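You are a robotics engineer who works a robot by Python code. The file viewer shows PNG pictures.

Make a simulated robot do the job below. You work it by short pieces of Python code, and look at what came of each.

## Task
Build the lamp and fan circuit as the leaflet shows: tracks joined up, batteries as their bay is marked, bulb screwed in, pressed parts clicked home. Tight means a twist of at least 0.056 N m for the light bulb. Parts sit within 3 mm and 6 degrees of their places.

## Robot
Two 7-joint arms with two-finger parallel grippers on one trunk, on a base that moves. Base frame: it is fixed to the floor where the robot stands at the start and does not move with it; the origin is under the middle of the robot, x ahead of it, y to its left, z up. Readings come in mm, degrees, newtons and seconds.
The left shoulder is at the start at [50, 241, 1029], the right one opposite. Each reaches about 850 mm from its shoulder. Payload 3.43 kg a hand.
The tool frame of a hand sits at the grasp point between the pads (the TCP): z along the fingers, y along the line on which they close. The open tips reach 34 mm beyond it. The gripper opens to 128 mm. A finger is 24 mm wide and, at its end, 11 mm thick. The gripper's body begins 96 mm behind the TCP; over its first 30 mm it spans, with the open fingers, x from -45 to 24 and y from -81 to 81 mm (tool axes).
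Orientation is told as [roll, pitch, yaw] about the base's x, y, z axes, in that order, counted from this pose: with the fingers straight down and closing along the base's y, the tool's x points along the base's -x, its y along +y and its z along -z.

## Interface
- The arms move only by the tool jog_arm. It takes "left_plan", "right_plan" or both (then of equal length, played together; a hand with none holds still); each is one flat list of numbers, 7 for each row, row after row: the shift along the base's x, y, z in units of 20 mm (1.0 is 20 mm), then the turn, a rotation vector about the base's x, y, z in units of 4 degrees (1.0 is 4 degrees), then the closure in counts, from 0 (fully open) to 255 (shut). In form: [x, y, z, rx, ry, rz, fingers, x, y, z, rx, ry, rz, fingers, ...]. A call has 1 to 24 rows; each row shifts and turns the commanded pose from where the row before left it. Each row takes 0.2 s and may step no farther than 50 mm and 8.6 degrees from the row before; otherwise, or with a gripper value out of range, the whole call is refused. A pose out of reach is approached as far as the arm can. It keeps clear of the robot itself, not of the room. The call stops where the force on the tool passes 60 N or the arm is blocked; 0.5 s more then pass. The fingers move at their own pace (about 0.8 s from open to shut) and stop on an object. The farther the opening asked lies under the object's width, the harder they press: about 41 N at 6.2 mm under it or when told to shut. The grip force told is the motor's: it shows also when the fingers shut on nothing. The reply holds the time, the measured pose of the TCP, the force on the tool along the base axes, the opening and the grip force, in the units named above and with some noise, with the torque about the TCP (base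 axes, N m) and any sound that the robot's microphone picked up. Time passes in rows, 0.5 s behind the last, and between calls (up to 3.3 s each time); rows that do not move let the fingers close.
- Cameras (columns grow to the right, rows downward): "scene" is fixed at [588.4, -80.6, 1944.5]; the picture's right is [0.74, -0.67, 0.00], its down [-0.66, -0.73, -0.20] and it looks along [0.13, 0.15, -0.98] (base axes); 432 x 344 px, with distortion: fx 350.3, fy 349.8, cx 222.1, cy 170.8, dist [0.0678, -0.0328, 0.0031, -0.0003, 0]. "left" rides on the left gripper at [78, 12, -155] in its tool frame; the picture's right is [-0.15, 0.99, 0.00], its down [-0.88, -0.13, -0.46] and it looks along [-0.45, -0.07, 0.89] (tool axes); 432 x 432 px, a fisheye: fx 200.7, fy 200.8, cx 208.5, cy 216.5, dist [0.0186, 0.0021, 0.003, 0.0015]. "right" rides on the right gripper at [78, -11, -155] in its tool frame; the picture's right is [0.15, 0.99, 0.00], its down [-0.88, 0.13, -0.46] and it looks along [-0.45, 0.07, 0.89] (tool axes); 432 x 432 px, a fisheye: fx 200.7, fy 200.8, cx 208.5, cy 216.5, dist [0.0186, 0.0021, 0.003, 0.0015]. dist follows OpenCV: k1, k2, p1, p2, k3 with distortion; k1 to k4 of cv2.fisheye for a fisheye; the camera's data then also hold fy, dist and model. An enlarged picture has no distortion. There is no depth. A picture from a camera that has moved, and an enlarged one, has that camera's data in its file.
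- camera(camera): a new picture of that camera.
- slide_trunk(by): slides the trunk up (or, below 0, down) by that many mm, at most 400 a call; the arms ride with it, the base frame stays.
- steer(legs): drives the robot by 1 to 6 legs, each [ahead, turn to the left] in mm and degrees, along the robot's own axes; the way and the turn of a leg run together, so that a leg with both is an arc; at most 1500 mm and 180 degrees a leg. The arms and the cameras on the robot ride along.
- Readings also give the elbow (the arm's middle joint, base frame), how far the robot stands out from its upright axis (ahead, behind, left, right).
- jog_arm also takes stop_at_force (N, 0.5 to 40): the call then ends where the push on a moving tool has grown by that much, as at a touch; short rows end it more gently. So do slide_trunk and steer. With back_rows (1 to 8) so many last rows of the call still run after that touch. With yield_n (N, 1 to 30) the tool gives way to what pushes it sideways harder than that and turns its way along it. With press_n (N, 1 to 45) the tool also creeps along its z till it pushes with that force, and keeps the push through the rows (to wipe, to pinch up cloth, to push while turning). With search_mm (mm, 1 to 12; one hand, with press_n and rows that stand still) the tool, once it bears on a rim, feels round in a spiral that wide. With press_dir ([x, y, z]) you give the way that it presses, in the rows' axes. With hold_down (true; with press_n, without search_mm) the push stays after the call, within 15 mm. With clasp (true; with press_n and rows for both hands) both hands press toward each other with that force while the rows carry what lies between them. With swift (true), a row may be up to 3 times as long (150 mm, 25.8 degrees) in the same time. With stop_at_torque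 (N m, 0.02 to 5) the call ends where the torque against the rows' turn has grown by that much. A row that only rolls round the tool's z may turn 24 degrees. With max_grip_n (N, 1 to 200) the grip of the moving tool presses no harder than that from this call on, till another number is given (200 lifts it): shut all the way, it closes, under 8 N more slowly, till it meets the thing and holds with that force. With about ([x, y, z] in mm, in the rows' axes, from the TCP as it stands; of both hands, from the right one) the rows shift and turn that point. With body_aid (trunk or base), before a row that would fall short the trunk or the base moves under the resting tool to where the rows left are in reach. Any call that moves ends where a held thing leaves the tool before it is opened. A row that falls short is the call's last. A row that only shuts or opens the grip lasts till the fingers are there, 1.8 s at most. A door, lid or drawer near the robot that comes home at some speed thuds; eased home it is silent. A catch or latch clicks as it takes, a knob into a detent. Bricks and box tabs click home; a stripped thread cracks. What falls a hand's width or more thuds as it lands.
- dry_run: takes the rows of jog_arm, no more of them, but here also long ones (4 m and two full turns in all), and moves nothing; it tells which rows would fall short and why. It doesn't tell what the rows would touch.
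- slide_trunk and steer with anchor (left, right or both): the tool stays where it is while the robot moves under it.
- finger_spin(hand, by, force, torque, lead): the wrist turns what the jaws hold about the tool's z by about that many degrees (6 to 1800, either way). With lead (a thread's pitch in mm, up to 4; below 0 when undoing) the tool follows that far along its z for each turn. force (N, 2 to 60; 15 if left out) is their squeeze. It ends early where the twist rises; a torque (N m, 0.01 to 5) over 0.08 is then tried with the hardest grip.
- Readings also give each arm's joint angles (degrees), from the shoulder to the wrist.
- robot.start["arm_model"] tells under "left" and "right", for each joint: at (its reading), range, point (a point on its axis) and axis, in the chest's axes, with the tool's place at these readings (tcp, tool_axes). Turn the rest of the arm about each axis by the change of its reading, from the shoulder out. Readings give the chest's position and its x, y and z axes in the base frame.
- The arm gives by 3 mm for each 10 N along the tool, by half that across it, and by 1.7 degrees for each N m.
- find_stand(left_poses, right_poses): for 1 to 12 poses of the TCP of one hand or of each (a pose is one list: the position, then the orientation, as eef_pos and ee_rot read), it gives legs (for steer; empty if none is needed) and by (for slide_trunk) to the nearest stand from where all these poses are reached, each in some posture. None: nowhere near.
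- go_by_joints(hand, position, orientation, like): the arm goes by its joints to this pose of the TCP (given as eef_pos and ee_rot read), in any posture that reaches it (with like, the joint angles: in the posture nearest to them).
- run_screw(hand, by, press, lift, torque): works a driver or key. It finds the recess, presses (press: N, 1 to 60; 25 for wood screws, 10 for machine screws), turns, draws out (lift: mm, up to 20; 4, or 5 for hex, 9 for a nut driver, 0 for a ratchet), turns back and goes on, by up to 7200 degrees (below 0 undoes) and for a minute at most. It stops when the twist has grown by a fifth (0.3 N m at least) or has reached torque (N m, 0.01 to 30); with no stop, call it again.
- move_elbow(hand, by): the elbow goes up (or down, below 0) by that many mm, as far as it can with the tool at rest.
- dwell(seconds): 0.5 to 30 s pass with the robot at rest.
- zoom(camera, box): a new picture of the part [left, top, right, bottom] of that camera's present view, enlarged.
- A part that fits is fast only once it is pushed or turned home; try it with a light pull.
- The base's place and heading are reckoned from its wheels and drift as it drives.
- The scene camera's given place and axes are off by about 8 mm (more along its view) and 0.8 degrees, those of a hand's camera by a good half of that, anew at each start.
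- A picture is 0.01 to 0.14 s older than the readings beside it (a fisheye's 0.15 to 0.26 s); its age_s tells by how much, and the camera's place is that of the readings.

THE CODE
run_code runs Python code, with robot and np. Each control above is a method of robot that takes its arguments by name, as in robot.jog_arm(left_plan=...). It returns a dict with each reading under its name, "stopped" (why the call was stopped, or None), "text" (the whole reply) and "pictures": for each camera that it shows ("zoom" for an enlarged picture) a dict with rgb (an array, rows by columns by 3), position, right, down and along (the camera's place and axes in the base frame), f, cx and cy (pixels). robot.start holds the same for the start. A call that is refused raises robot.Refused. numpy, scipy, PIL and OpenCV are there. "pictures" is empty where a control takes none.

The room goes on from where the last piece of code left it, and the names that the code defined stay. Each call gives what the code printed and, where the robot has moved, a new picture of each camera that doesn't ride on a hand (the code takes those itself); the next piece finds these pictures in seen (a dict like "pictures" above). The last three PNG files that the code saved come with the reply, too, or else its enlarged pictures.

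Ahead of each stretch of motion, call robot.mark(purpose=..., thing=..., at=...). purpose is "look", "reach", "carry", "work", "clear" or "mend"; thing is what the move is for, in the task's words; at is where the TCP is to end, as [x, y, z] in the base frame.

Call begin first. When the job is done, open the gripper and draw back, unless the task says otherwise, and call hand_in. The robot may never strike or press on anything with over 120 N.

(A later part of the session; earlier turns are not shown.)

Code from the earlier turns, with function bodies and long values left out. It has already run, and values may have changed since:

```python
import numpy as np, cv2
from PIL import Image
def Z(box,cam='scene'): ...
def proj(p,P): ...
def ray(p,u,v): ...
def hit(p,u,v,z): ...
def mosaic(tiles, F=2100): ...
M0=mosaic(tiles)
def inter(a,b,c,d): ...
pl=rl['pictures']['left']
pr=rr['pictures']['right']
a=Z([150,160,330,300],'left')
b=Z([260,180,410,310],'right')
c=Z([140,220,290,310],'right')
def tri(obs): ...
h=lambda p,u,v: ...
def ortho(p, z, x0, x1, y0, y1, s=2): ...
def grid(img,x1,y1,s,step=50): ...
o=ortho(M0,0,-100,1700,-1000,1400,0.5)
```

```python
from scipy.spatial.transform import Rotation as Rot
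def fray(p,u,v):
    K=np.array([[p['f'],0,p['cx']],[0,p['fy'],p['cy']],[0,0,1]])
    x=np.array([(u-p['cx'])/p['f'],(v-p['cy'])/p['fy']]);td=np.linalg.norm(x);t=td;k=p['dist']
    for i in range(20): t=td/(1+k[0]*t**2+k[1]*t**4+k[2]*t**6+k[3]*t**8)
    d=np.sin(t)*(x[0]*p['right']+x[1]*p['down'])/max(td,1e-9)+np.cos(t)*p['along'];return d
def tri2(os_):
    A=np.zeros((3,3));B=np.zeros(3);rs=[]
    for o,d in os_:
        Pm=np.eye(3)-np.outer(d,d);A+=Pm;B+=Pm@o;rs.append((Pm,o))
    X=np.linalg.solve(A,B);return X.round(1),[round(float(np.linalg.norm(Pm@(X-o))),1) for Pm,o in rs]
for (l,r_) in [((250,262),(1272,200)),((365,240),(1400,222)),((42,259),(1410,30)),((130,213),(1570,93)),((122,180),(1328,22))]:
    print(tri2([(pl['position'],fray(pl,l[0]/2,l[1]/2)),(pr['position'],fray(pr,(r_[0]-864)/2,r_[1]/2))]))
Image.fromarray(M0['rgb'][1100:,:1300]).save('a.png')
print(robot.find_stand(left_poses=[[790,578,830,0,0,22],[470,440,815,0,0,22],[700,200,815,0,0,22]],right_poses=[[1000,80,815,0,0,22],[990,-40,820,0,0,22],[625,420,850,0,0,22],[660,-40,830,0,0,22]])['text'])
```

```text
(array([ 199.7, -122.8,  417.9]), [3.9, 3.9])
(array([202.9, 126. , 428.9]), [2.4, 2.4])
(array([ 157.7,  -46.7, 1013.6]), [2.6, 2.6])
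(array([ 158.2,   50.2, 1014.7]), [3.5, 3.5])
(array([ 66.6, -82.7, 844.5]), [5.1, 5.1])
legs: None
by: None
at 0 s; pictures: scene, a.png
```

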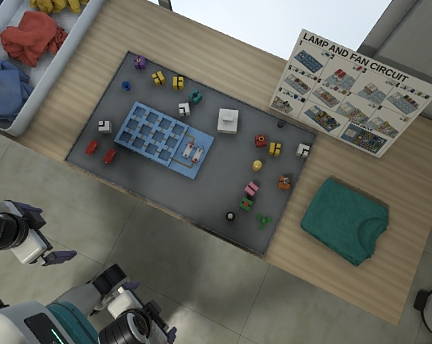

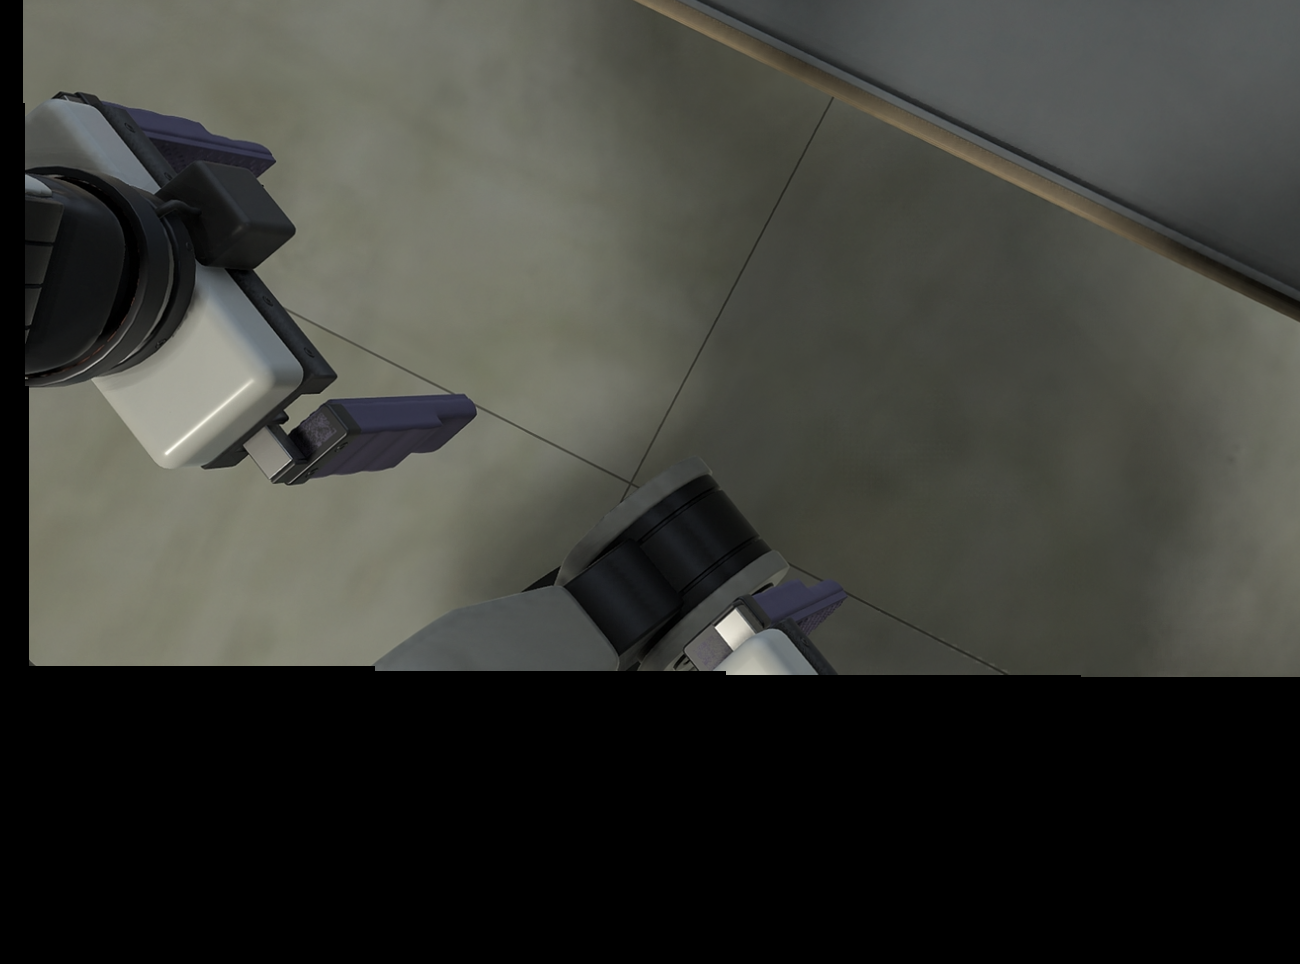

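```python
from scipy.optimize import least_squares
AM=robot.start['arm_model']
def fk(hand,q,full=False):
    m=AM[hand];R=np.eye(3);t=np.zeros(3);pts=[]
    for i in range(7):
        ax=np.array(m['axis'][i]);ax=ax/np.linalg.norm(ax);p=np.array(m['point'][i])
        pts.append(R@p+t)
        Ri=Rot.from_rotvec(ax*np.radians(q[i]-m['at'][i])).as_matrix()
        t=R@(p-Ri@p)+t;R=R@Ri
    P=R@np.array(m['tcp'])+t;T=R@np.array(m['tool_axes']).T
    return (P,T,pts) if full else (P,T)
R0=np.diag([-1.,1,-1])
def Rtool(rpy): return Rot.from_euler('xyz',rpy,degrees=True).as_matrix()@R0
def ik(hand,P,T,q0,w=0.02):
    m=AM[hand];lo=np.array(m['range'])[:,0]+2;hi=np.array(m['range'])[:,1]-2
    q0=np.clip(q0,lo+.1,hi-.1)
    def f(q):
        p,t=fk(hand,q);return np.r_[p-P,Rot.from_matrix(t@T.T).as_rotvec()*300,w*(q-q0)]
    s=least_squares(f,q0,bounds=(lo,hi),max_nfev=60);return s.x,np.linalg.norm(s.fun[:6])
for hand in ('left','right'):
    P,T,pts=fk(hand,AM[hand]['at'],True);print(np.linalg.norm(pts[3]-pts[1]),np.linalg.norm(pts[5]-pts[3]))
    q=np.array(AM[hand]['at']);q[3]=2;P,T,pts=fk(hand,q,True);print('max',np.linalg.norm(pts[5]-pts[1]))
    for q4 in (10,20,30,40):
        q[3]=q4;P,T,pts=fk(hand,q,True);print(q4,np.linalg.norm(pts[5]-pts[1]))
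th=np.radians(22.3);EX=np.array([np.cos(th),np.sin(th)]);EY=np.array([-np.sin(th),np.cos(th)]);O=np.array([516,133.])
parts={'bat1':(496,378),'bat2':(468,441),'W1':(547,470),'horn':(695,535),'purple':(786,572),'Y1':(797,483),'Y2':(838,427),'teal':(848,346),'W2':(790,338),'lid':(872,207),'red':(907,80),'Y3':(924,28),'knob':(1002,79),'W3':(990,-39),'shade':(838,25),'orange':(868,-76),'pink':(773,-19),'green':(726,-43),'bulb':(660,-40),'fan':(731,-121),'A4':(580,395),'C4':(670,433),'A1':(638,258),'C1':(727,297),'bay':(710,203)}
for k,v in parts.items(): d=np.array(v)-O;print(k,round(d@EX),round(d@EY),end='; ')
a=Z([60,0,240,150],'left'); b=Z([160,0,340,130],'right')
for n,p in zip('ab',(a,b)):
    Image.fromarray(cv2.resize(p['rgb'],None,fx=2,fy=2,interpolation=cv2.INTER_CUBIC)).save(n+'.png')
```

```text
310.6606830611173 300.7339521903039
max 610.6897975625741
10 611.2495978297836
20 607.7637799173032
30 599.6537639018741
40 586.9813236339681
310.64330026575493 300.67454165592403
max 610.6193318150998
10 611.1699770557967
20 607.673275447977
30 599.5530753900987
40 586.8712287636392
bat1 74 234; bat2 72 303; W1 157 300; horn 318 304; purple 416 304; Y1 393 217; Y2 409 150; teal 388 71; W2 331 86; lid 357 -67; red 342 -197; Y3 338 -252; knob 429 -234; W3 373 -339; shade 257 -222; orange 246 -327; pink 180 -238; green 128 -243; bulb 68 -215; fan 103 -317; A4 159 218; C4 256 219; A1 160 69; C1 257 72; bay 206 -9;
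at 0 s; pictures: a.png, b.png
```

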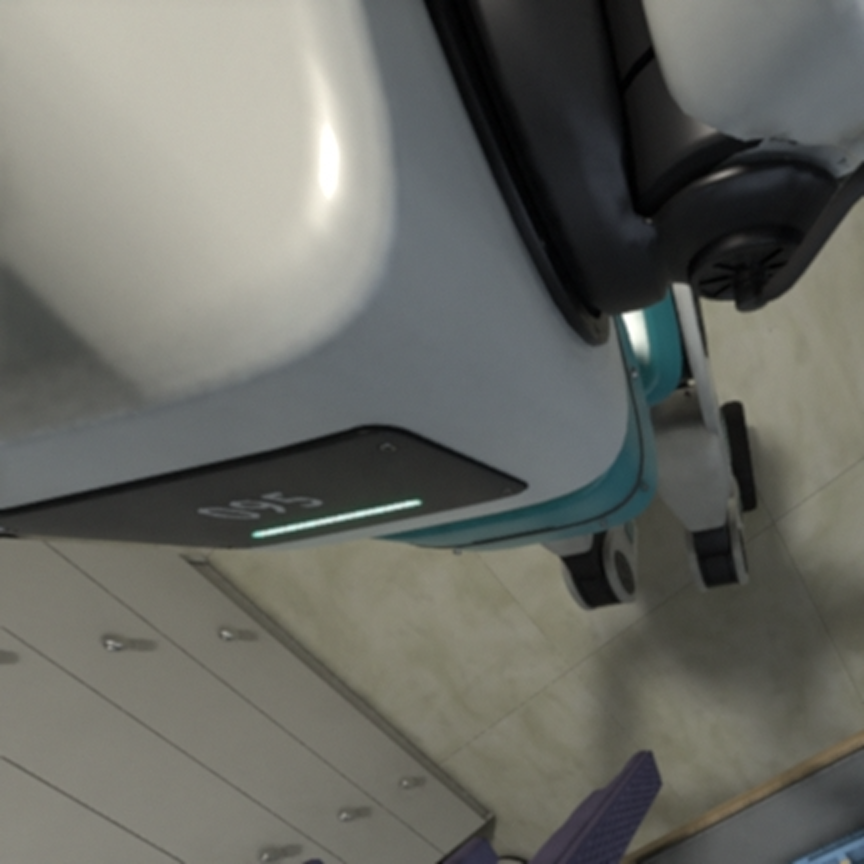

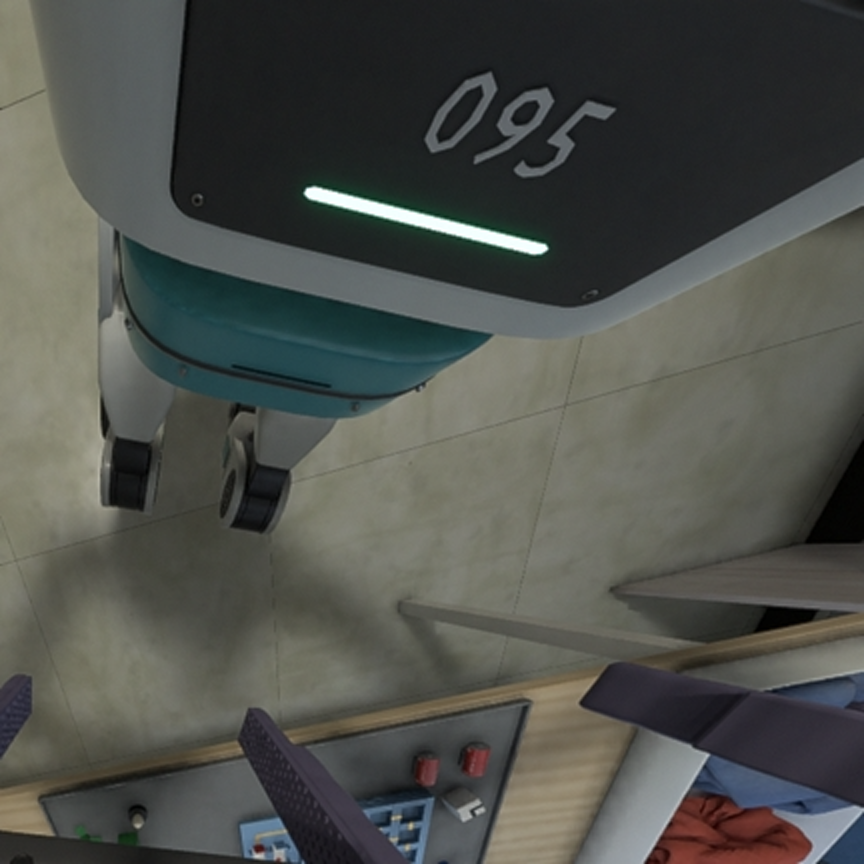

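```python
print(tri([h(a,458,551),h(b,184,371)]),tri([h(a,458,551),h(b,356,406)]),tri([h(a,633,375),h(b,420,388)]))
for uv in [(300,414),(340,417)]:
    d=ray(b,uv[0]/2,uv[1]/2);print([ (b['position']+d*(z-b['position'][2])/d[2]).round() for z in (850,800,750,700)])
def rel(k,D,Yr,z,yaw=0):
    d=np.array(parts[k])-O;return [float(d@EX+D),float(d@EY-Yr),z,0,0,yaw]
for D,Yr in [(215,30),(200,30),(215,0)]:
    print('--',D,Yr)
    for hand,k,z in [('left','purple',830),('left','purple',880),('left','bay',830),('left','teal',880),('left','bat1',830),('right','knob',820),('right','knob',880),('right','W3',870),('right','C4',870),('right','A4',900),('right','bulb',850)]:
        r=robot.find_stand(**{hand+'_poses':[rel(k,D,Yr,z)]});print(hand,k,z,r['text'].replace('\n',' '))
```

```text
(array([147.2, -73.4, 834.6]), [2.8, 2.8]) (array([181.4,  21.6, 959.5]), [8.0, 8.0]) (array([ 87.2, 137.5, 825.6]), [32.2, 32.2])
[array([162.,  27., 850.]), array([145.,  43., 800.]), array([129.,  59., 750.]), array([112.,  75., 700.])]
[array([159.,  60., 850.]), array([142.,  81., 800.]), array([125., 102., 750.]), array([108., 123., 700.])]
-- 215 30
left purple 830 legs: [[150.0, 0.0]] by: 0.0
left purple 880 legs: [[150.0, 0.0]] by: 0.0
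left bay 830 legs: [] by: 0.0
left teal 880 legs: [[150.0, 0.0]] by: 0.0
left bat1 830 legs: [] by: 0.0
right knob 820 legs: [[150.0, 0.0]] by: 0.0
right knob 880 legs: [[150.0, 0.0]] by: 0.0
right W3 870 legs: [[75.0, 0.0]] by: 0.0
right C4 870 legs: [[0.0, 63.4], [167.7, 0.0], [0.0, -63.4]] by: 0.0
right A4 900 legs: [[0.0, -90.0], [-75.0, 0.0], [0.0, 90.0]] by: 0.0
right bulb 850 legs: [] by: 0.0
-- 200 30
left purple 830 legs: [[75.0, 0.0]] by: 0.0
left purple 880 legs: [[150.0, 0.0]] by: 0.0
left bay 830 legs: [] by: 100.0
left teal 880 legs: [[0.0, -45.0], [106.1, 0.0], [0.0, 45.0]] by: 0.0
left bat1 830 legs: [] by: 0.0
right knob 820 legs: [[150.0, 0.0]] by: 0.0
right knob 880 legs: [[150.0, 0.0]] by: 0.0
right W3 870 legs: [[75.0, 0.0]] by: 0.0
right C4 870 legs: [[0.0, 45.0], [106.1, 0.0], [0.0, -45.0]] by: 0.0
right A4 900 legs: [[0.0, -90.0], [-75.0, 0.0], [0.0, 90.0]] by: 0.0
right bulb 850 legs: [] by: -100.0
-- 215 0
left purple 830 legs: [[150.0, 0.0]] by: 0.0
left purple 880 legs: [[150.0, 0.0]] by: 0.0
left bay 830 legs: [] by: 0.0
left teal 880 legs: [[150.0, 0.0]] by: 0.0
left bat1 830 legs: [] by: 0.0
right knob 820 legs: [[150.0, 0.0]] by: 0.0
right knob 880 legs: [[150.0, 0.0]] by: 0.0
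right W3 870 legs: [[75.0, 0.0]] by: 0.0
right C4 870 legs: [[0.0, 63.4], [167.7, 0.0], [0.0, -63.4]] by: 0.0
right A4 900 legs: [[0.0, -90.0], [-150.0, 0.0], [0.0, 90.0]] by: 0.0
right bulb 850 legs: [] by: 0.0
at 0 s; pictures: scene
```

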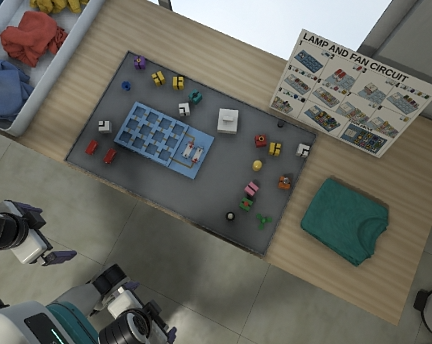

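```python
S=robot.start
def dry(hand,pose,st=None):
    st=st or S
    p0=np.array(st[hand+'_eef_pos']);R_=Rtool(st[hand+'_ee_rot'])
    rv=Rot.from_matrix(Rtool(pose[3:])@R_.T).as_rotvec(degrees=True)
    row=list((np.array(pose[:3])-p0)/20)+list(rv/4)+[0]
    return robot.dry_run(**{hand+'_plan':[float(x) for x in row]})['text']
for x in (560,590,610,630,645):
    print(x,dry('left',[x,260,830,0,0,0]))
for D,Yr in [(200,30)]:
    for hand,k,z in [('left','purple',830),('left','purple',880),('left','bay',830),('left','teal',880),('left','bat1',830),('right','knob',820),('right','knob',880),('right','W3',870),('right','C4',870),('right','A4',900),('right','bulb',850)]:
        print(hand,k,z,np.round(rel(k,D,Yr,z)),dry(hand,rel(k,D,Yr,z)))
```

```text
560 every row is in reach
590 left hand would fall short: row 1 (row 1: joint 1, 2 at its end (1 is at the shoulder); short by 35.0 mm and 0.0 degrees; another posture of the arm reaches the last pose; with body_aid the robot looks for a place from which the rows are in reach)
610 left hand would fall short: row 1 (row 1: joint 1, 2 at its end (1 is at the shoulder); short by 58.0 mm and 0.0 degrees; another posture of the arm reaches the last pose; with body_aid the robot looks for a place from which the rows are in reach)
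630 left hand would fall short: row 1 (row 1: joint 1, 2 at its end (1 is at the shoulder); short by 83.0 mm and 0.0 degrees; another posture of the arm reaches the last pose; with body_aid the robot looks for a place from which the rows are in reach)
645 left hand would fall short: row 1 (row 1: joint 1, 2 at its end (1 is at the shoulder); short by 101.0 mm and 0.0 degrees; another posture of the arm reaches the last pose; with body_aid the robot looks for a place from which the rows are in reach)
left purple 830 [616. 274. 830.   0.   0.   0.] left hand would fall short: row 1 (row 1: joint 1, 2 at its end (1 is at the shoulder); short by 59.0 mm and 0.0 degrees; another posture of the arm reaches the last pose; with body_aid the robot looks for a place from which the rows are in reach)
left purple 880 [616. 274. 880.   0.   0.   0.] left hand would fall short: row 1 (row 1: joint 1, 2 at its end (1 is at the shoulder); short by 53.0 mm and 0.0 degrees; another posture of the arm reaches the last pose; with body_aid the robot looks for a place from which the rows are in reach)
left bay 830 [406. -39. 830.   0.   0.   0.] left hand would fall short: row 1 (row 1: joint 2 at its end (1 is at the shoulder); short by 214.0 mm and 0.0 degrees; the last pose is in reach with the trunk moved by 100.0 mm; with body_aid the robot looks for a place from which the rows are in reach)
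left teal 880 [588.  41. 880.   0.   0.   0.] left hand would fall short: row 1 (row 1: joint 2 at its end (1 is at the shoulder); short by 222.0 mm and 1.0 degrees; another posture of the arm reaches the last pose; with body_aid the robot looks for a place from which the rows are in reach)
left bat1 830 [274. 204. 830.   0.   0.   0.] every row is in reach
right knob 820 [ 629. -264.  820.    0.    0.    0.] every row is in reach
right knob 880 [ 629. -264.  880.    0.    0.    0.] every row is in reach
right W3 870 [ 573. -369.  870.    0.    0.    0.] every row is in reach
right C4 870 [456. 189. 870.   0.   0.   0.] right hand would fall short: row 1 (row 1: the arm would meet the robot's body; short by 54.0 mm and 0.0 degrees; no clear posture reaches the last pose from here; it does with the tool turned by [15.0, 0.0, 0.0] degrees about the base axes; with body_aid the robot looks for a place from which the rows are in reach)
right A4 900 [359. 188. 900.   0.   0.   0.] right hand would fall short: row 1 (row 1: the arm would meet the robot's body; short by 32.0 mm and 0.0 degrees; no clear posture reaches the last pose from here; it does with the tool turned by [11.0, 11.0, 0.0] degrees about the base axes; with body_aid the robot looks for a place from which the rows are in reach)
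right bulb 850 [ 268. -245.  850.    0.    0.    0.] right hand would fall short: row 1 (row 1: joint 4 at its end (1 is at the shoulder); short by 7.0 mm and 0.0 degrees; the last pose is in reach with the trunk moved by -50.0 mm; with body_aid the robot looks for a place from which the rows are in reach)
at 0 s; pictures: scene
```

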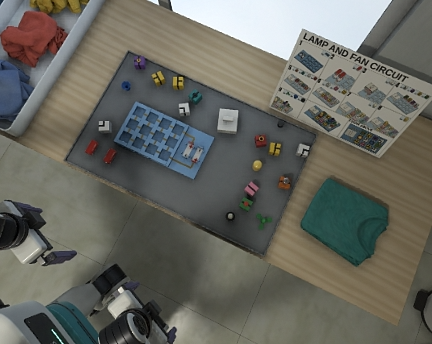

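```python
rng=np.random.default_rng(0)
def sols(hand,pose,n=40,chest=1027.5):
    P=np.array(pose[:3])-[0,0,chest];T=Rtool(pose[3:]);out=[]
    rg=np.array(AM[hand]['range'])
    for i in range(n):
        q,e=ik(hand,P,T,rng.uniform(rg[:,0],rg[:,1]),w=0.001)
        if e<1:
            pts=fk(hand,q,True)[2];out.append((q.round(),pts[3].round(),round(float(np.min(np.minimum(q-rg[:,0],rg[:,1]-q))))))
    out.sort(key=lambda s:(s[0][1]>90,s[1][2]));return out
for pose in ([300,170,900,0,0,0],[400,-80,850,0,0,0],[600,240,850,0,0,0]):
    print(pose)
    for s in sols('left',pose,30): print(*s)
for pose in ([403,159,850,0,0,0],[403,159,900,0,0,0],[403,139,850,0,0,0],[403,139,900,0,0,0],[355,109,900,0,0,0],[403,159,900,0,0,60],[403,159,850,0,0,90]):
    print(pose,dry('right',pose))
```

```text
[300, 170, 900, 0, 0, 0]
[  84.   44.  -58.  133.  106. -113.   91.] [285. 444. -14.] 2
[  84.   44.  -58.  133.  106. -113.   91.] [285. 444. -14.] 2
[  87.   45.  -62.  133.  107. -110.   90.] [281. 449.  -1.] 5
[ 91.  47. -66. 133. -72. 107. -91.] [276. 454.  14.] 8
[ 95.  48. -70. 133. -71. 105. -92.] [272. 458.  25.] 10
[116.  50. -93. 133. 114. -91.  83.] [244. 465.  94.] 11
[-39. 135.  61. 133. 122. -76.  74.] [205. 448. 173.] 11
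[ -34.  138.   55.  133.  -55.   72. -108.] [194. 439. 192.] 9
[-23. 145.  43. 133. 133. -63.  64.] [166. 408. 235.] 2
[400, -80, 850, 0, 0, 0]
[  78.   -5.  -66.   84.   75. -113.   84.] [352. 195. -54.] 2
[  78.   -5.  -66.   84.   75. -113.   84.] [352. 195. -54.] 2
[  81.   -4.  -69.   84.   78. -111.   85.] [355. 199. -43.] 4
[ 95.  -1. -84.  84.  94. -96.  86.] [359. 216.  26.] 19
[100.  -1. -91.  84. 100. -90.  85.] [355. 217.  54.] 22
[103.  -1. -94.  84. -76.  87. -96.] [352. 217.  69.] 22
[104.  -1. -95.  84. 104. -87.  84.] [351. 217.  71.] 22
[ 108.   -2. -100.   84.  -70.   82.  -97.] [345. 213.  94.] 21
[ 112.   -2. -104.   84.  -66.   78.  -99.] [338. 209. 113.] 21
[ 116.   -3. -108.   84.  118.  -75.   80.] [331. 205. 127.] 20
[ 117.   -4. -110.   84.  120.  -74.   79.] [328. 202. 134.] 19
[ 125.   -7. -119.   84.  -48.   66. -107.] [305. 184. 167.] 16
[600, 240, 850, 0, 0, 0]
[  78.   22.  -49.   58.   59. -113.   25.] [339. 344. -49.] 2
[  78.   22.  -49.   58.   59. -113.   25.] [339. 344. -49.] 2
[  83.   25.  -61.   58.   70. -108.   28.] [337. 358. -27.] 7
[  84.   26.  -63.   58.   72. -107.   28.] [336. 360. -22.] 8
[ 103.   27. -105.   58.  -75.   89. -151.] [328. 367.  60.] 21
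[ 111.   24. -123.   58.  -61.   81. -154.] [324. 354.  94.] 18
[116. -21. 135.  58.  50.  77. 158.] [321. 143. 116.] 2
[ 116.  -21.  135.   58. -130.  -77.  -22.] [321. 143. 116.] 2
[ 118.   18. -142.   58.  -43.   74. -160.] [320. 327. 127.] 5
[403, 159, 850, 0, 0, 0] every row is in reach
[403, 159, 900, 0, 0, 0] every row is in reach
[403, 139, 850, 0, 0, 0] every row is in reach
[403, 139, 900, 0, 0, 0] every row is in reach
[355, 109, 900, 0, 0, 0] every row is in reach
[403, 159, 900, 0, 0, 60] every row is in reach
[403, 159, 850, 0, 0, 90] right hand would fall short: row 1 (row 1: joint 7 at its end (1 is at the shoulder); short by 46.0 mm and 13.0 degrees; another posture of the arm reaches the last pose; with body_aid the robot looks for a place from which the rows are in reach)
at 0 s; pictures: scene
```

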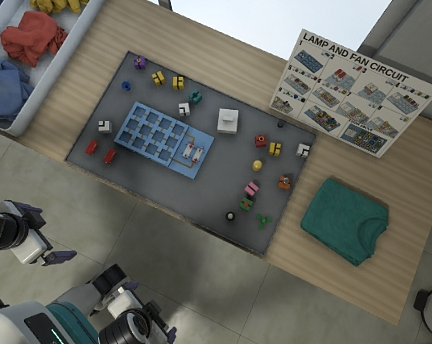

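```python
def smosaic(n=3,x0=50,x1=330,y0=36,y1=270):
    tl=[]
    for k in range(n):
        for yy in range(y0+k*5,y1-40,44):
            for xx in range(x0+k*6,x1-50,56):
                tl.append(Z([xx,yy,xx+72,yy+57]))
    return mosaic(tl)
M1=smosaic(4)
import pickle;pickle.dump(M1,open('M1.pkl','wb'))
def crop(p,P,r=45,s=5,g=1.3):
    u,v=proj(p,P);u=int(round(u));v=int(round(v))
    im=p['rgb'][v-r:v+r,u-r:u+r]
    return (cv2.resize(im,None,fx=s,fy=s,interpolation=cv2.INTER_CUBIC)*g).clip(0,255).astype(np.uint8)
Image.fromarray(np.vstack([np.hstack([crop(M1,[*parts[k],795],60,4,1.6) for k in ks]) for ks in (['bat1','bat2','horn'],['bulb','knob','shade'])])).save('a.png')
Image.fromarray(np.hstack([crop(M1,[*parts['bay'],790],100,4),crop(M1,[*parts['lid'],800],100,4,1.2)])).save('b.png')
Image.fromarray(np.vstack([np.hstack([crop(M1,[*parts[k],800],60,4,1.6) for k in ks]) for ks in (['red','teal','purple'],['orange','fan','green'])])).save('c.png')
```

```text
at 0 s; pictures: a.png, b.png, c.png
```

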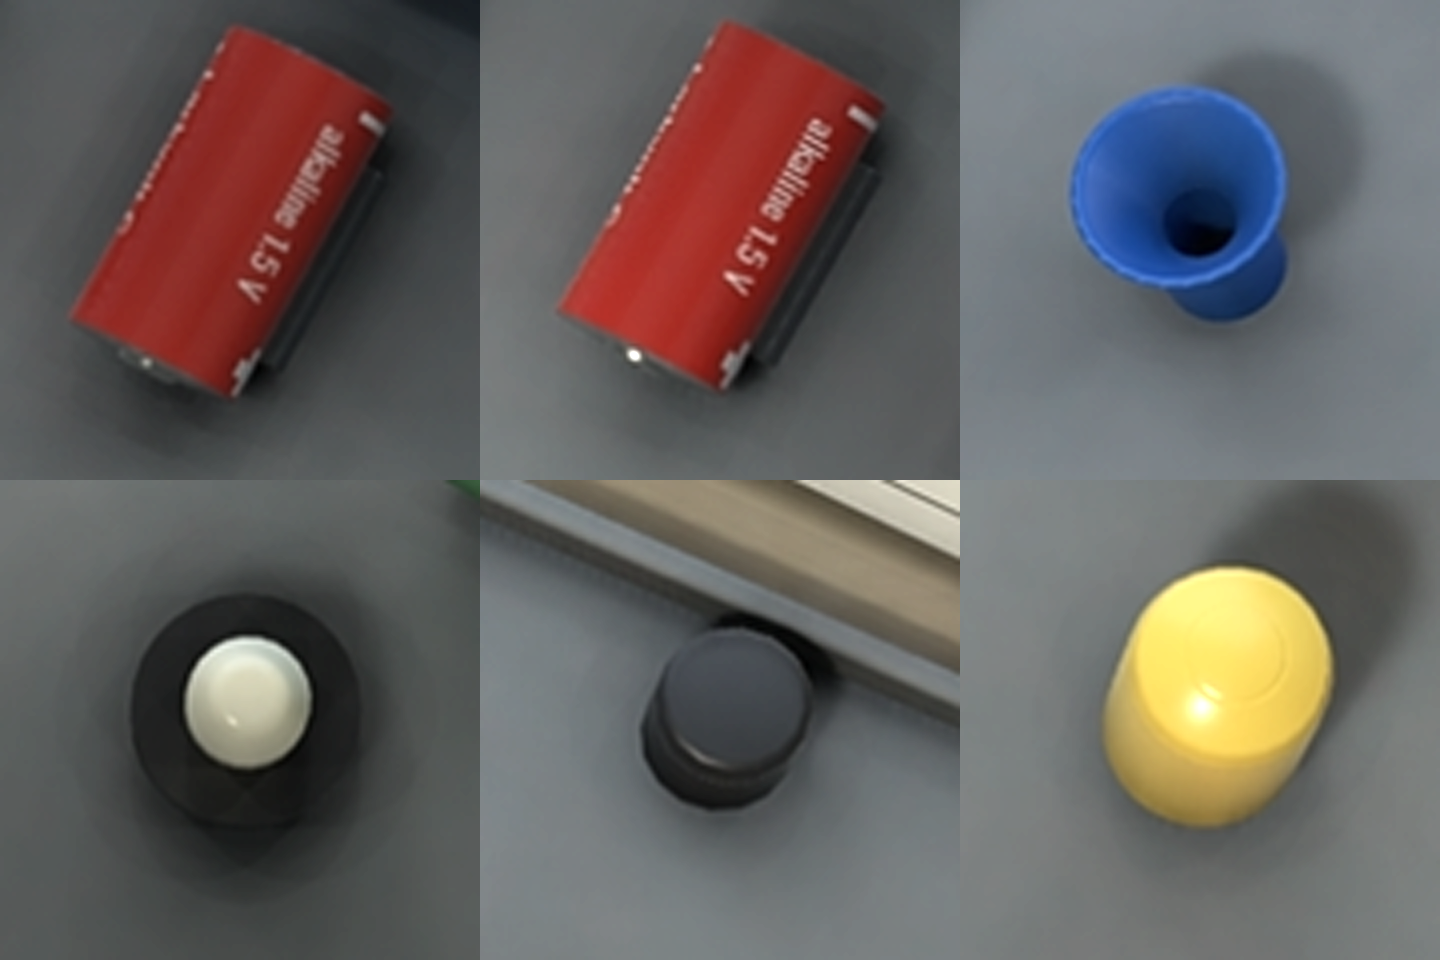

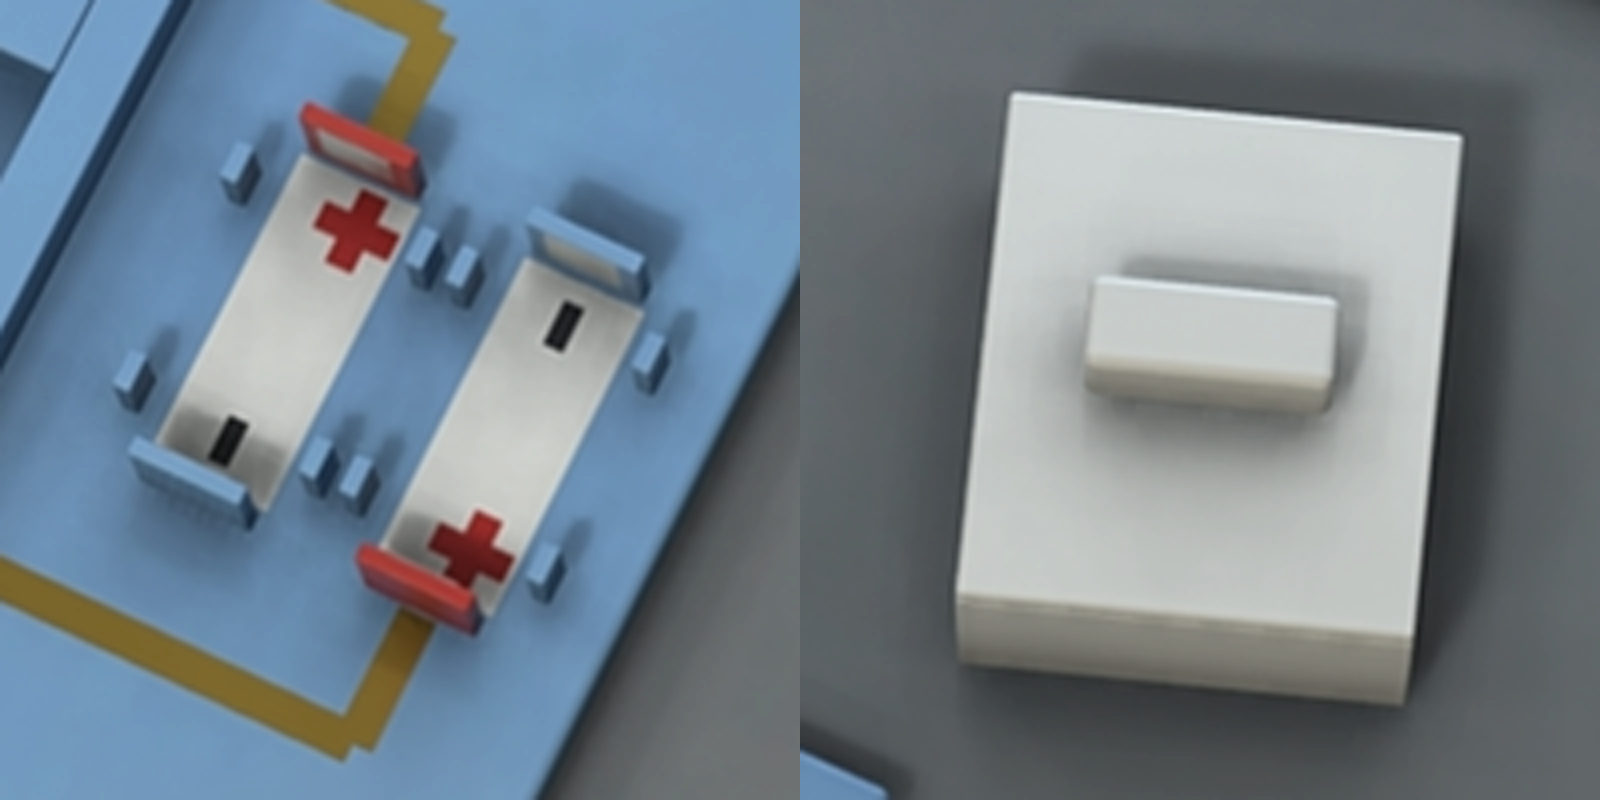

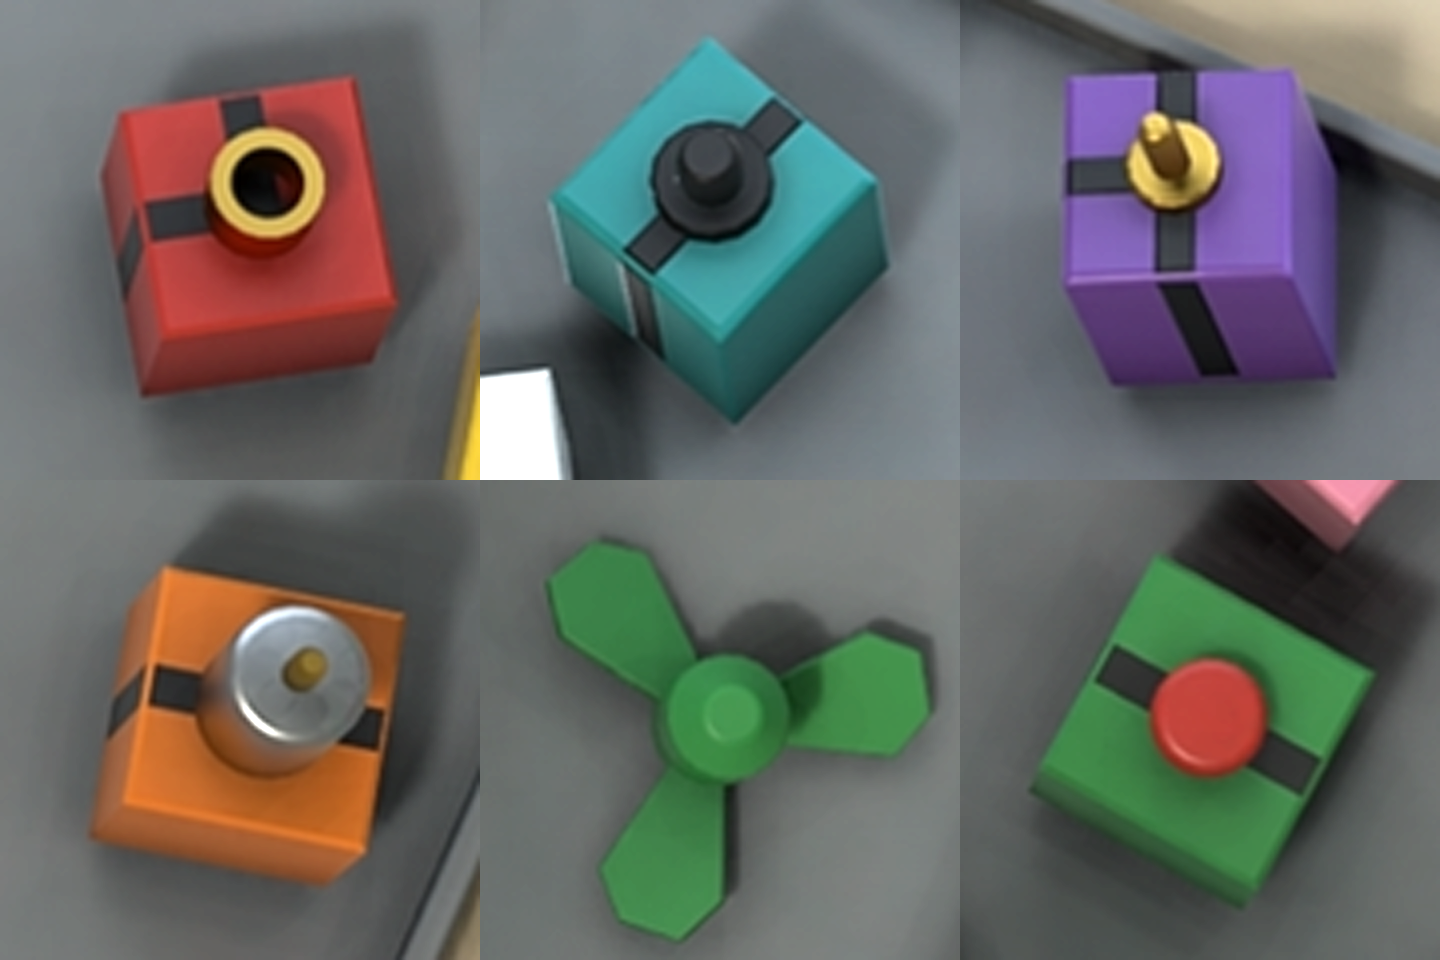

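```python
robot.mark(purpose='reach',thing='circuit board and batteries',at=[513,430,1091])
r=robot.steer(legs=[[60,22.1],[277,0]],stop_at_force=15) if False else robot.steer(legs=[[60,22.1],[277,0]])
print(r['text']);S=r
```

```text
time_s: 3.2
left_eef_pos: [517.5, 429.8, 1091.3]
left_ee_rot: [0.1, 0.0, 22.1]
left_force: [0.7, 1.0, 0.3]
left_moment: [0.0, 0.0, -0.02]
left_opening: 128.2
left_finger_force: 0.1
left_joint angles: [-12.6, 137.6, 54.3, 107.5, -34.7, 99.8, -128.2]
left_elbow: [261.2, 565.5, 1257.1]
right_eef_pos: [684.8, 178.1, 1065.6]
right_ee_rot: [0.1, 0.1, 22.1]
right_force: [-0.3, 0.4, -0.4]
right_moment: [0.0, -0.03, -0.03]
right_opening: 128.2
right_finger_force: 0.0
right_joint angles: [116.4, 22.8, -71.0, 94.0, -60.8, 115.2, -97.9]
right_elbow: [733.8, -84.8, 1166.3]
trunk travel left (down, up): [-200.0, 201.0]
robot x, y, heading: [315.8, 116.5, 22.3]
stands out: [408.0, 280.0, 511.0, 410.0]
chest position: [317.0, 117.7, 1030.2]
chest axes: [[0.9265, 0.3764, 0.0005], [-0.3764, 0.9265, 0.0], [-0.0005, -0.0002, 1.0]]
at 3 s; pictures: scene
```

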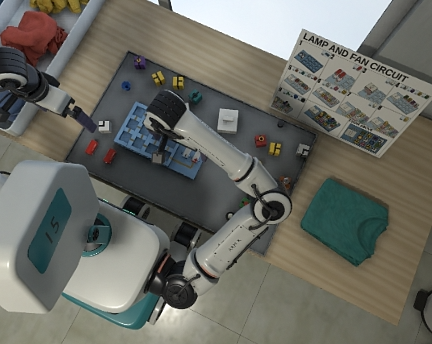

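```python
rl=robot.camera(camera='left');rr=robot.camera(camera='right')
pl=rl['pictures']['left'];pr=rr['pictures']['right']
print(rl.keys())
for i in range(4):
    p=robot.camera(camera='left')['pictures']['left'];print(p['position'],p['along'],p['right'])
    p=Z([200,200,272,272],'left');print(p['position'],p['along'],p['right'])
Image.fromarray(cv2.resize(np.hstack([pl['rgb'],pr['rgb']]),None,fx=2,fy=2,interpolation=cv2.INTER_CUBIC)).save('a.png')
```

```text
dict_keys(['stopped', 'text', 'taken', 'pictures'])
[ 442.2  412.3 1247.4] [ 0.443   0.1074 -0.8901] [-2.350e-01  9.719e-01  3.000e-04]
[ 442.2  412.3 1247.4] [ 0.443   0.1074 -0.8901] [-2.350e-01  9.719e-01  3.000e-04]
[ 442.2  412.3 1247.4] [ 0.443   0.1074 -0.8901] [-2.350e-01  9.719e-01  3.000e-04]
[ 442.2  412.3 1247.4] [ 0.443   0.1074 -0.8901] [-2.350e-01  9.719e-01  3.000e-04]
[ 442.2  412.3 1247.4] [ 0.443   0.1074 -0.8901] [-2.350e-01  9.719e-01  3.000e-04]
[ 442.2  412.3 1247.4] [ 0.443   0.1074 -0.8901] [-2.350e-01  9.719e-01  3.000e-04]
[ 442.2  412.3 1247.4] [ 0.443   0.1074 -0.8901] [-2.350e-01  9.719e-01  3.000e-04]
[ 442.2  412.3 1247.4] [ 0.443   0.1074 -0.8901] [-2.350e-01  9.719e-01  3.000e-04]
at 3 s; pictures: a.png
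```

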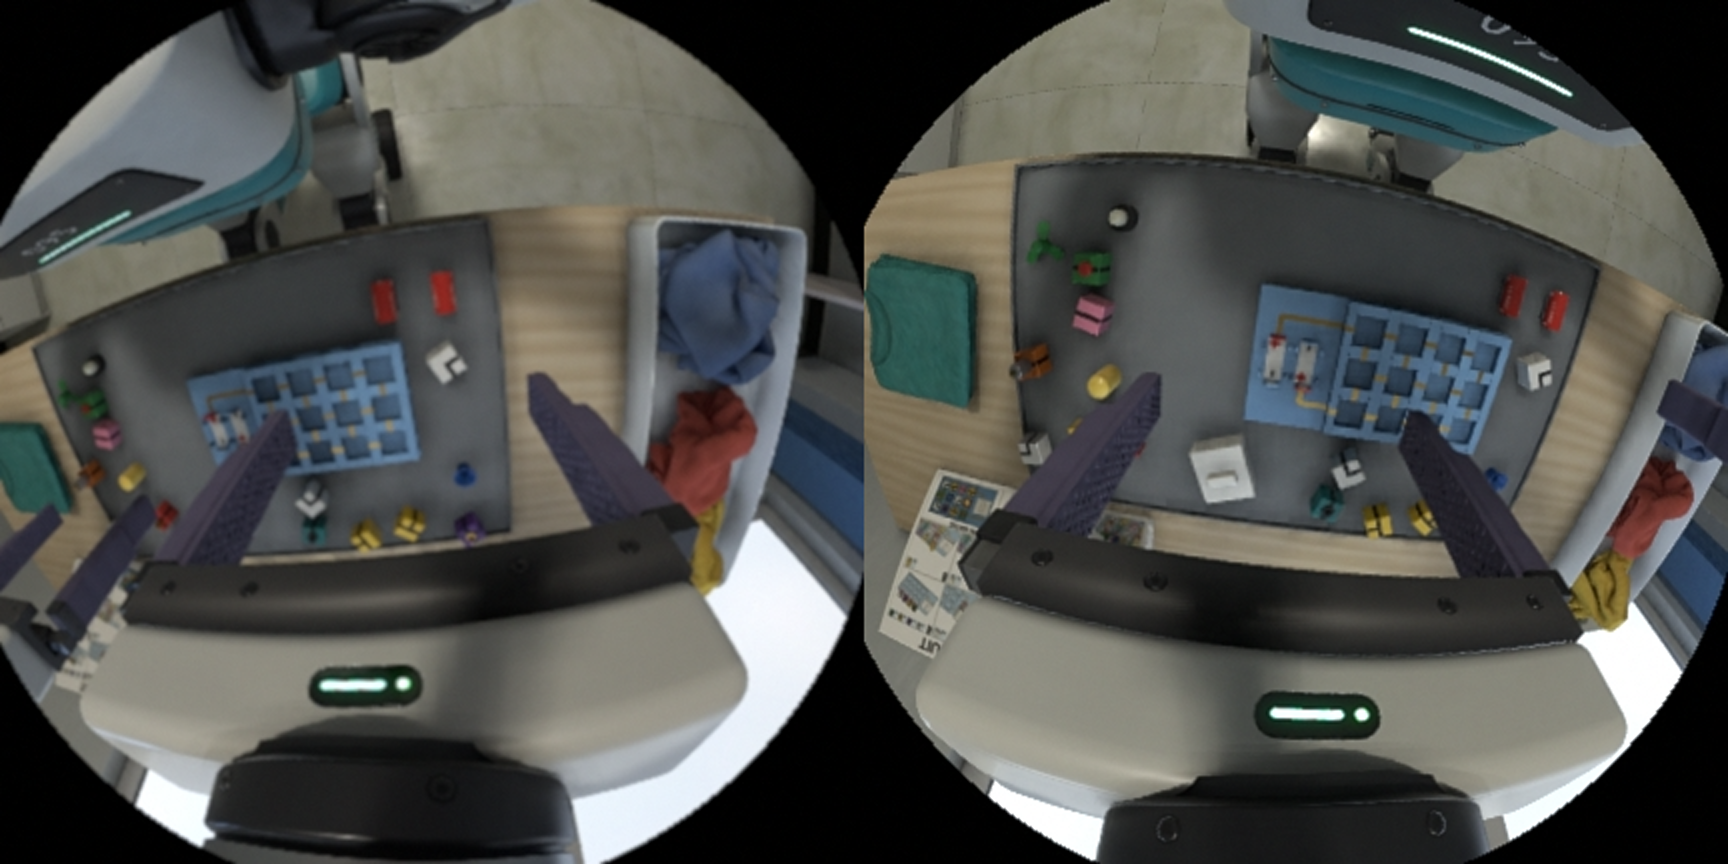

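```python
import time
TH=22.3;RW=Rot.from_euler('z',TH,degrees=True).as_matrix();OW=np.array([316.,117.,0])
w2b=lambda P:np.asarray(P,float)@RW.T+OW
b2w=lambda P:(np.asarray(P,float)-OW)@RW
CAL={'left':np.zeros(6),'right':np.zeros(6),'scene':np.zeros(6)}  # camera-frame shift (mm), rotvec (deg)
class View:
    def __init__(s,cam,p,img,F,c,kind):
        s.cam=cam;s.o=b2w(p['position']);R=np.stack([p['right'],p['down'],p['along']],1);U,_,Vt=np.linalg.svd(R);s.R=RW.T@(U@Vt)
        s.img=img;s.F=F;s.c=np.array(c,float);s.kind=kind;s.adj=np.zeros(6)
    def pose(s,cal=None,adj=None):
        cal=CAL[s.cam] if cal is None else cal;adj=s.adj if adj is None else adj
        o=s.o+s.R@cal[:3]+adj[:3];R=Rot.from_rotvec(adj[3:],degrees=True).as_matrix()@s.R@Rot.from_rotvec(cal[3:6],degrees=True).as_matrix();return o,R
    def proj(s,P,cal=None,adj=None):
        o,R=s.pose(cal,adj);X=(np.asarray(P,float)-o)@R
        if s.kind=='pin': return X[...,:2]/X[...,2:]*s.F+s.c
        r=np.linalg.norm(X[...,:2],axis=-1,keepdims=True);return X[...,:2]/np.maximum(r,1e-9)*np.arctan2(r,X[...,2:])*s.F+s.c
    def ray(s,uv):
        o,R=s.pose();x=(np.asarray(uv,float)-s.c)/s.F
        if s.kind=='pin': d=np.r_[x,1]
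        else: t=np.linalg.norm(x);d=np.r_[x/max(t,1e-9)*np.sin(t),np.cos(t)]
        d=R@d;return o,d/np.linalg.norm(d)
    def hit(s,uv,z):
        o,d=s.ray(uv);return o+d*(z-o[2])/d[2]
    def ortho(s,z,x0,x1,y0,y1,sc=3):
        X,Y=np.meshgrid(x1-np.arange(int((x1-x0)*sc))/sc,y1-np.arange(int((y1-y0)*sc))/sc,indexing='ij')
        uv=s.proj(np.stack([X,Y,np.full_like(X,z)],-1)).astype(np.float32)
        return cv2.remap(s.img,uv[...,0],uv[...,1],cv2.INTER_CUBIC)
FF=1200.;CC=1300;K_=np.array([0.0186,0.0021,0.003,0.0015])
def hview(hand,regions=None,boxes=None,tile=66):
    p=robot.camera(camera=hand)['pictures'][hand]
    img=np.zeros((2600,2600,3),np.float32);W=np.zeros((2600,2600),np.float32)
    v=View(hand,p,None,FF,(CC,CC),'fish');v.raw=p['rgb'];v.p=p
    def tofish(uv):
        x=(uv-CC)/FF;t=np.linalg.norm(x,axis=-1,keepdims=True);k=K_;return x*(1+k[0]*t**2+k[1]*t**4+k[2]*t**6+k[3]*t**8)*200.75+[208.5,216.5]
    # base layer
    g=np.stack(np.meshgrid(np.arange(2600,dtype=np.float32),np.arange(2600,dtype=np.float32)),-1)
    global _BM
    if '_BM' not in globals(): _BM=tofish(g).astype(np.float32)
    img+=cv2.remap(p['rgb'],_BM[...,0],_BM[...,1],cv2.INTER_CUBIC)*1e-3;W+=1e-3
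    boxes=list(boxes or [])
    for (c,hs) in regions or []:
        pts=np.array([[i,j,k] for i in(-1,1) for j in(-1,1) for k in(-1,1)])*hs+np.array(c)
        f=tofish(v.proj(pts));boxes.append([*f.min(0),*f.max(0)])
    for bx in boxes:
        x0,y0,x1,y1=np.clip(bx,10,422)
        if x1-x0<3 or y1-y0<3: continue
        nx=max(1,int(np.ceil((x1-x0-8)/(tile-8))));ny=max(1,int(np.ceil((y1-y0-8)/(tile-8))))
        cx=[(x0+x1)/2] if nx==1 else np.linspace(x0+tile/2,x1-tile/2,nx);cy=[(y0+y1)/2] if ny==1 else np.linspace(y0+tile/2,y1-tile/2,ny)
        for a_ in cx:
            for b_ in cy:
                l=int(np.clip(a_-tile/2,0,432-tile));t_=int(np.clip(b_-tile/2,0,432-tile))
                try: t=Z([l,t_,l+tile,t_+tile],hand)
                except robot.Refused as e: continue
                u0=int(max(0,(l-208.5)*5.98+CC-150));v0=int(max(0,(t_-216.5)*5.98+CC-150));u1=min(2600,u0+int(tile*6)+300);v1=min(2600,v0+int(tile*6)+300)
                x=(g[v0:v1,u0:u1]-CC)/FF;th_=np.maximum(np.linalg.norm(x,axis=-1,keepdims=True),1e-9);m=(x/th_*np.tan(np.minimum(th_,1.5))*t['f']+[t['cx'],t['cy']]).astype(np.float32)
                hh,ww=t['rgb'].shape[:2]
                wt=np.clip(np.minimum(np.minimum(m[...,0]-2,ww-3-m[...,0]),np.minimum(m[...,1]-2,hh-3-m[...,1])),0,40)
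                img[v0:v1,u0:u1]+=cv2.remap(t['rgb'],m[...,0],m[...,1],cv2.INTER_CUBIC)*wt[...,None];W[v0:v1,u0:u1]+=wt
    v.img=(img/W[...,None]).clip(0,255).astype(np.uint8);return v
VS=View('scene',M1,M1['rgb'],M1['f'],(M1['cx'],M1['cy']),'pin')
t0=time.time()
VL0=hview('left',boxes=[[15,100,270,285]]);VR0=hview('right',boxes=[[70,75,375,280]])
print(time.time()-t0)
def save(n,im,g=1.0): Image.fromarray((im*g).clip(0,255).astype(np.uint8)).save(n+'.png')
for n,v in zip('abc',(VS,VL0,VR0)):
    save(n,grid(v.ortho(800,190,660,-440,320,2),660,320,2,100),1.2)
```

```text
39.01206183433533
at 3 s; pictures: a.png, b.png, c.png
```

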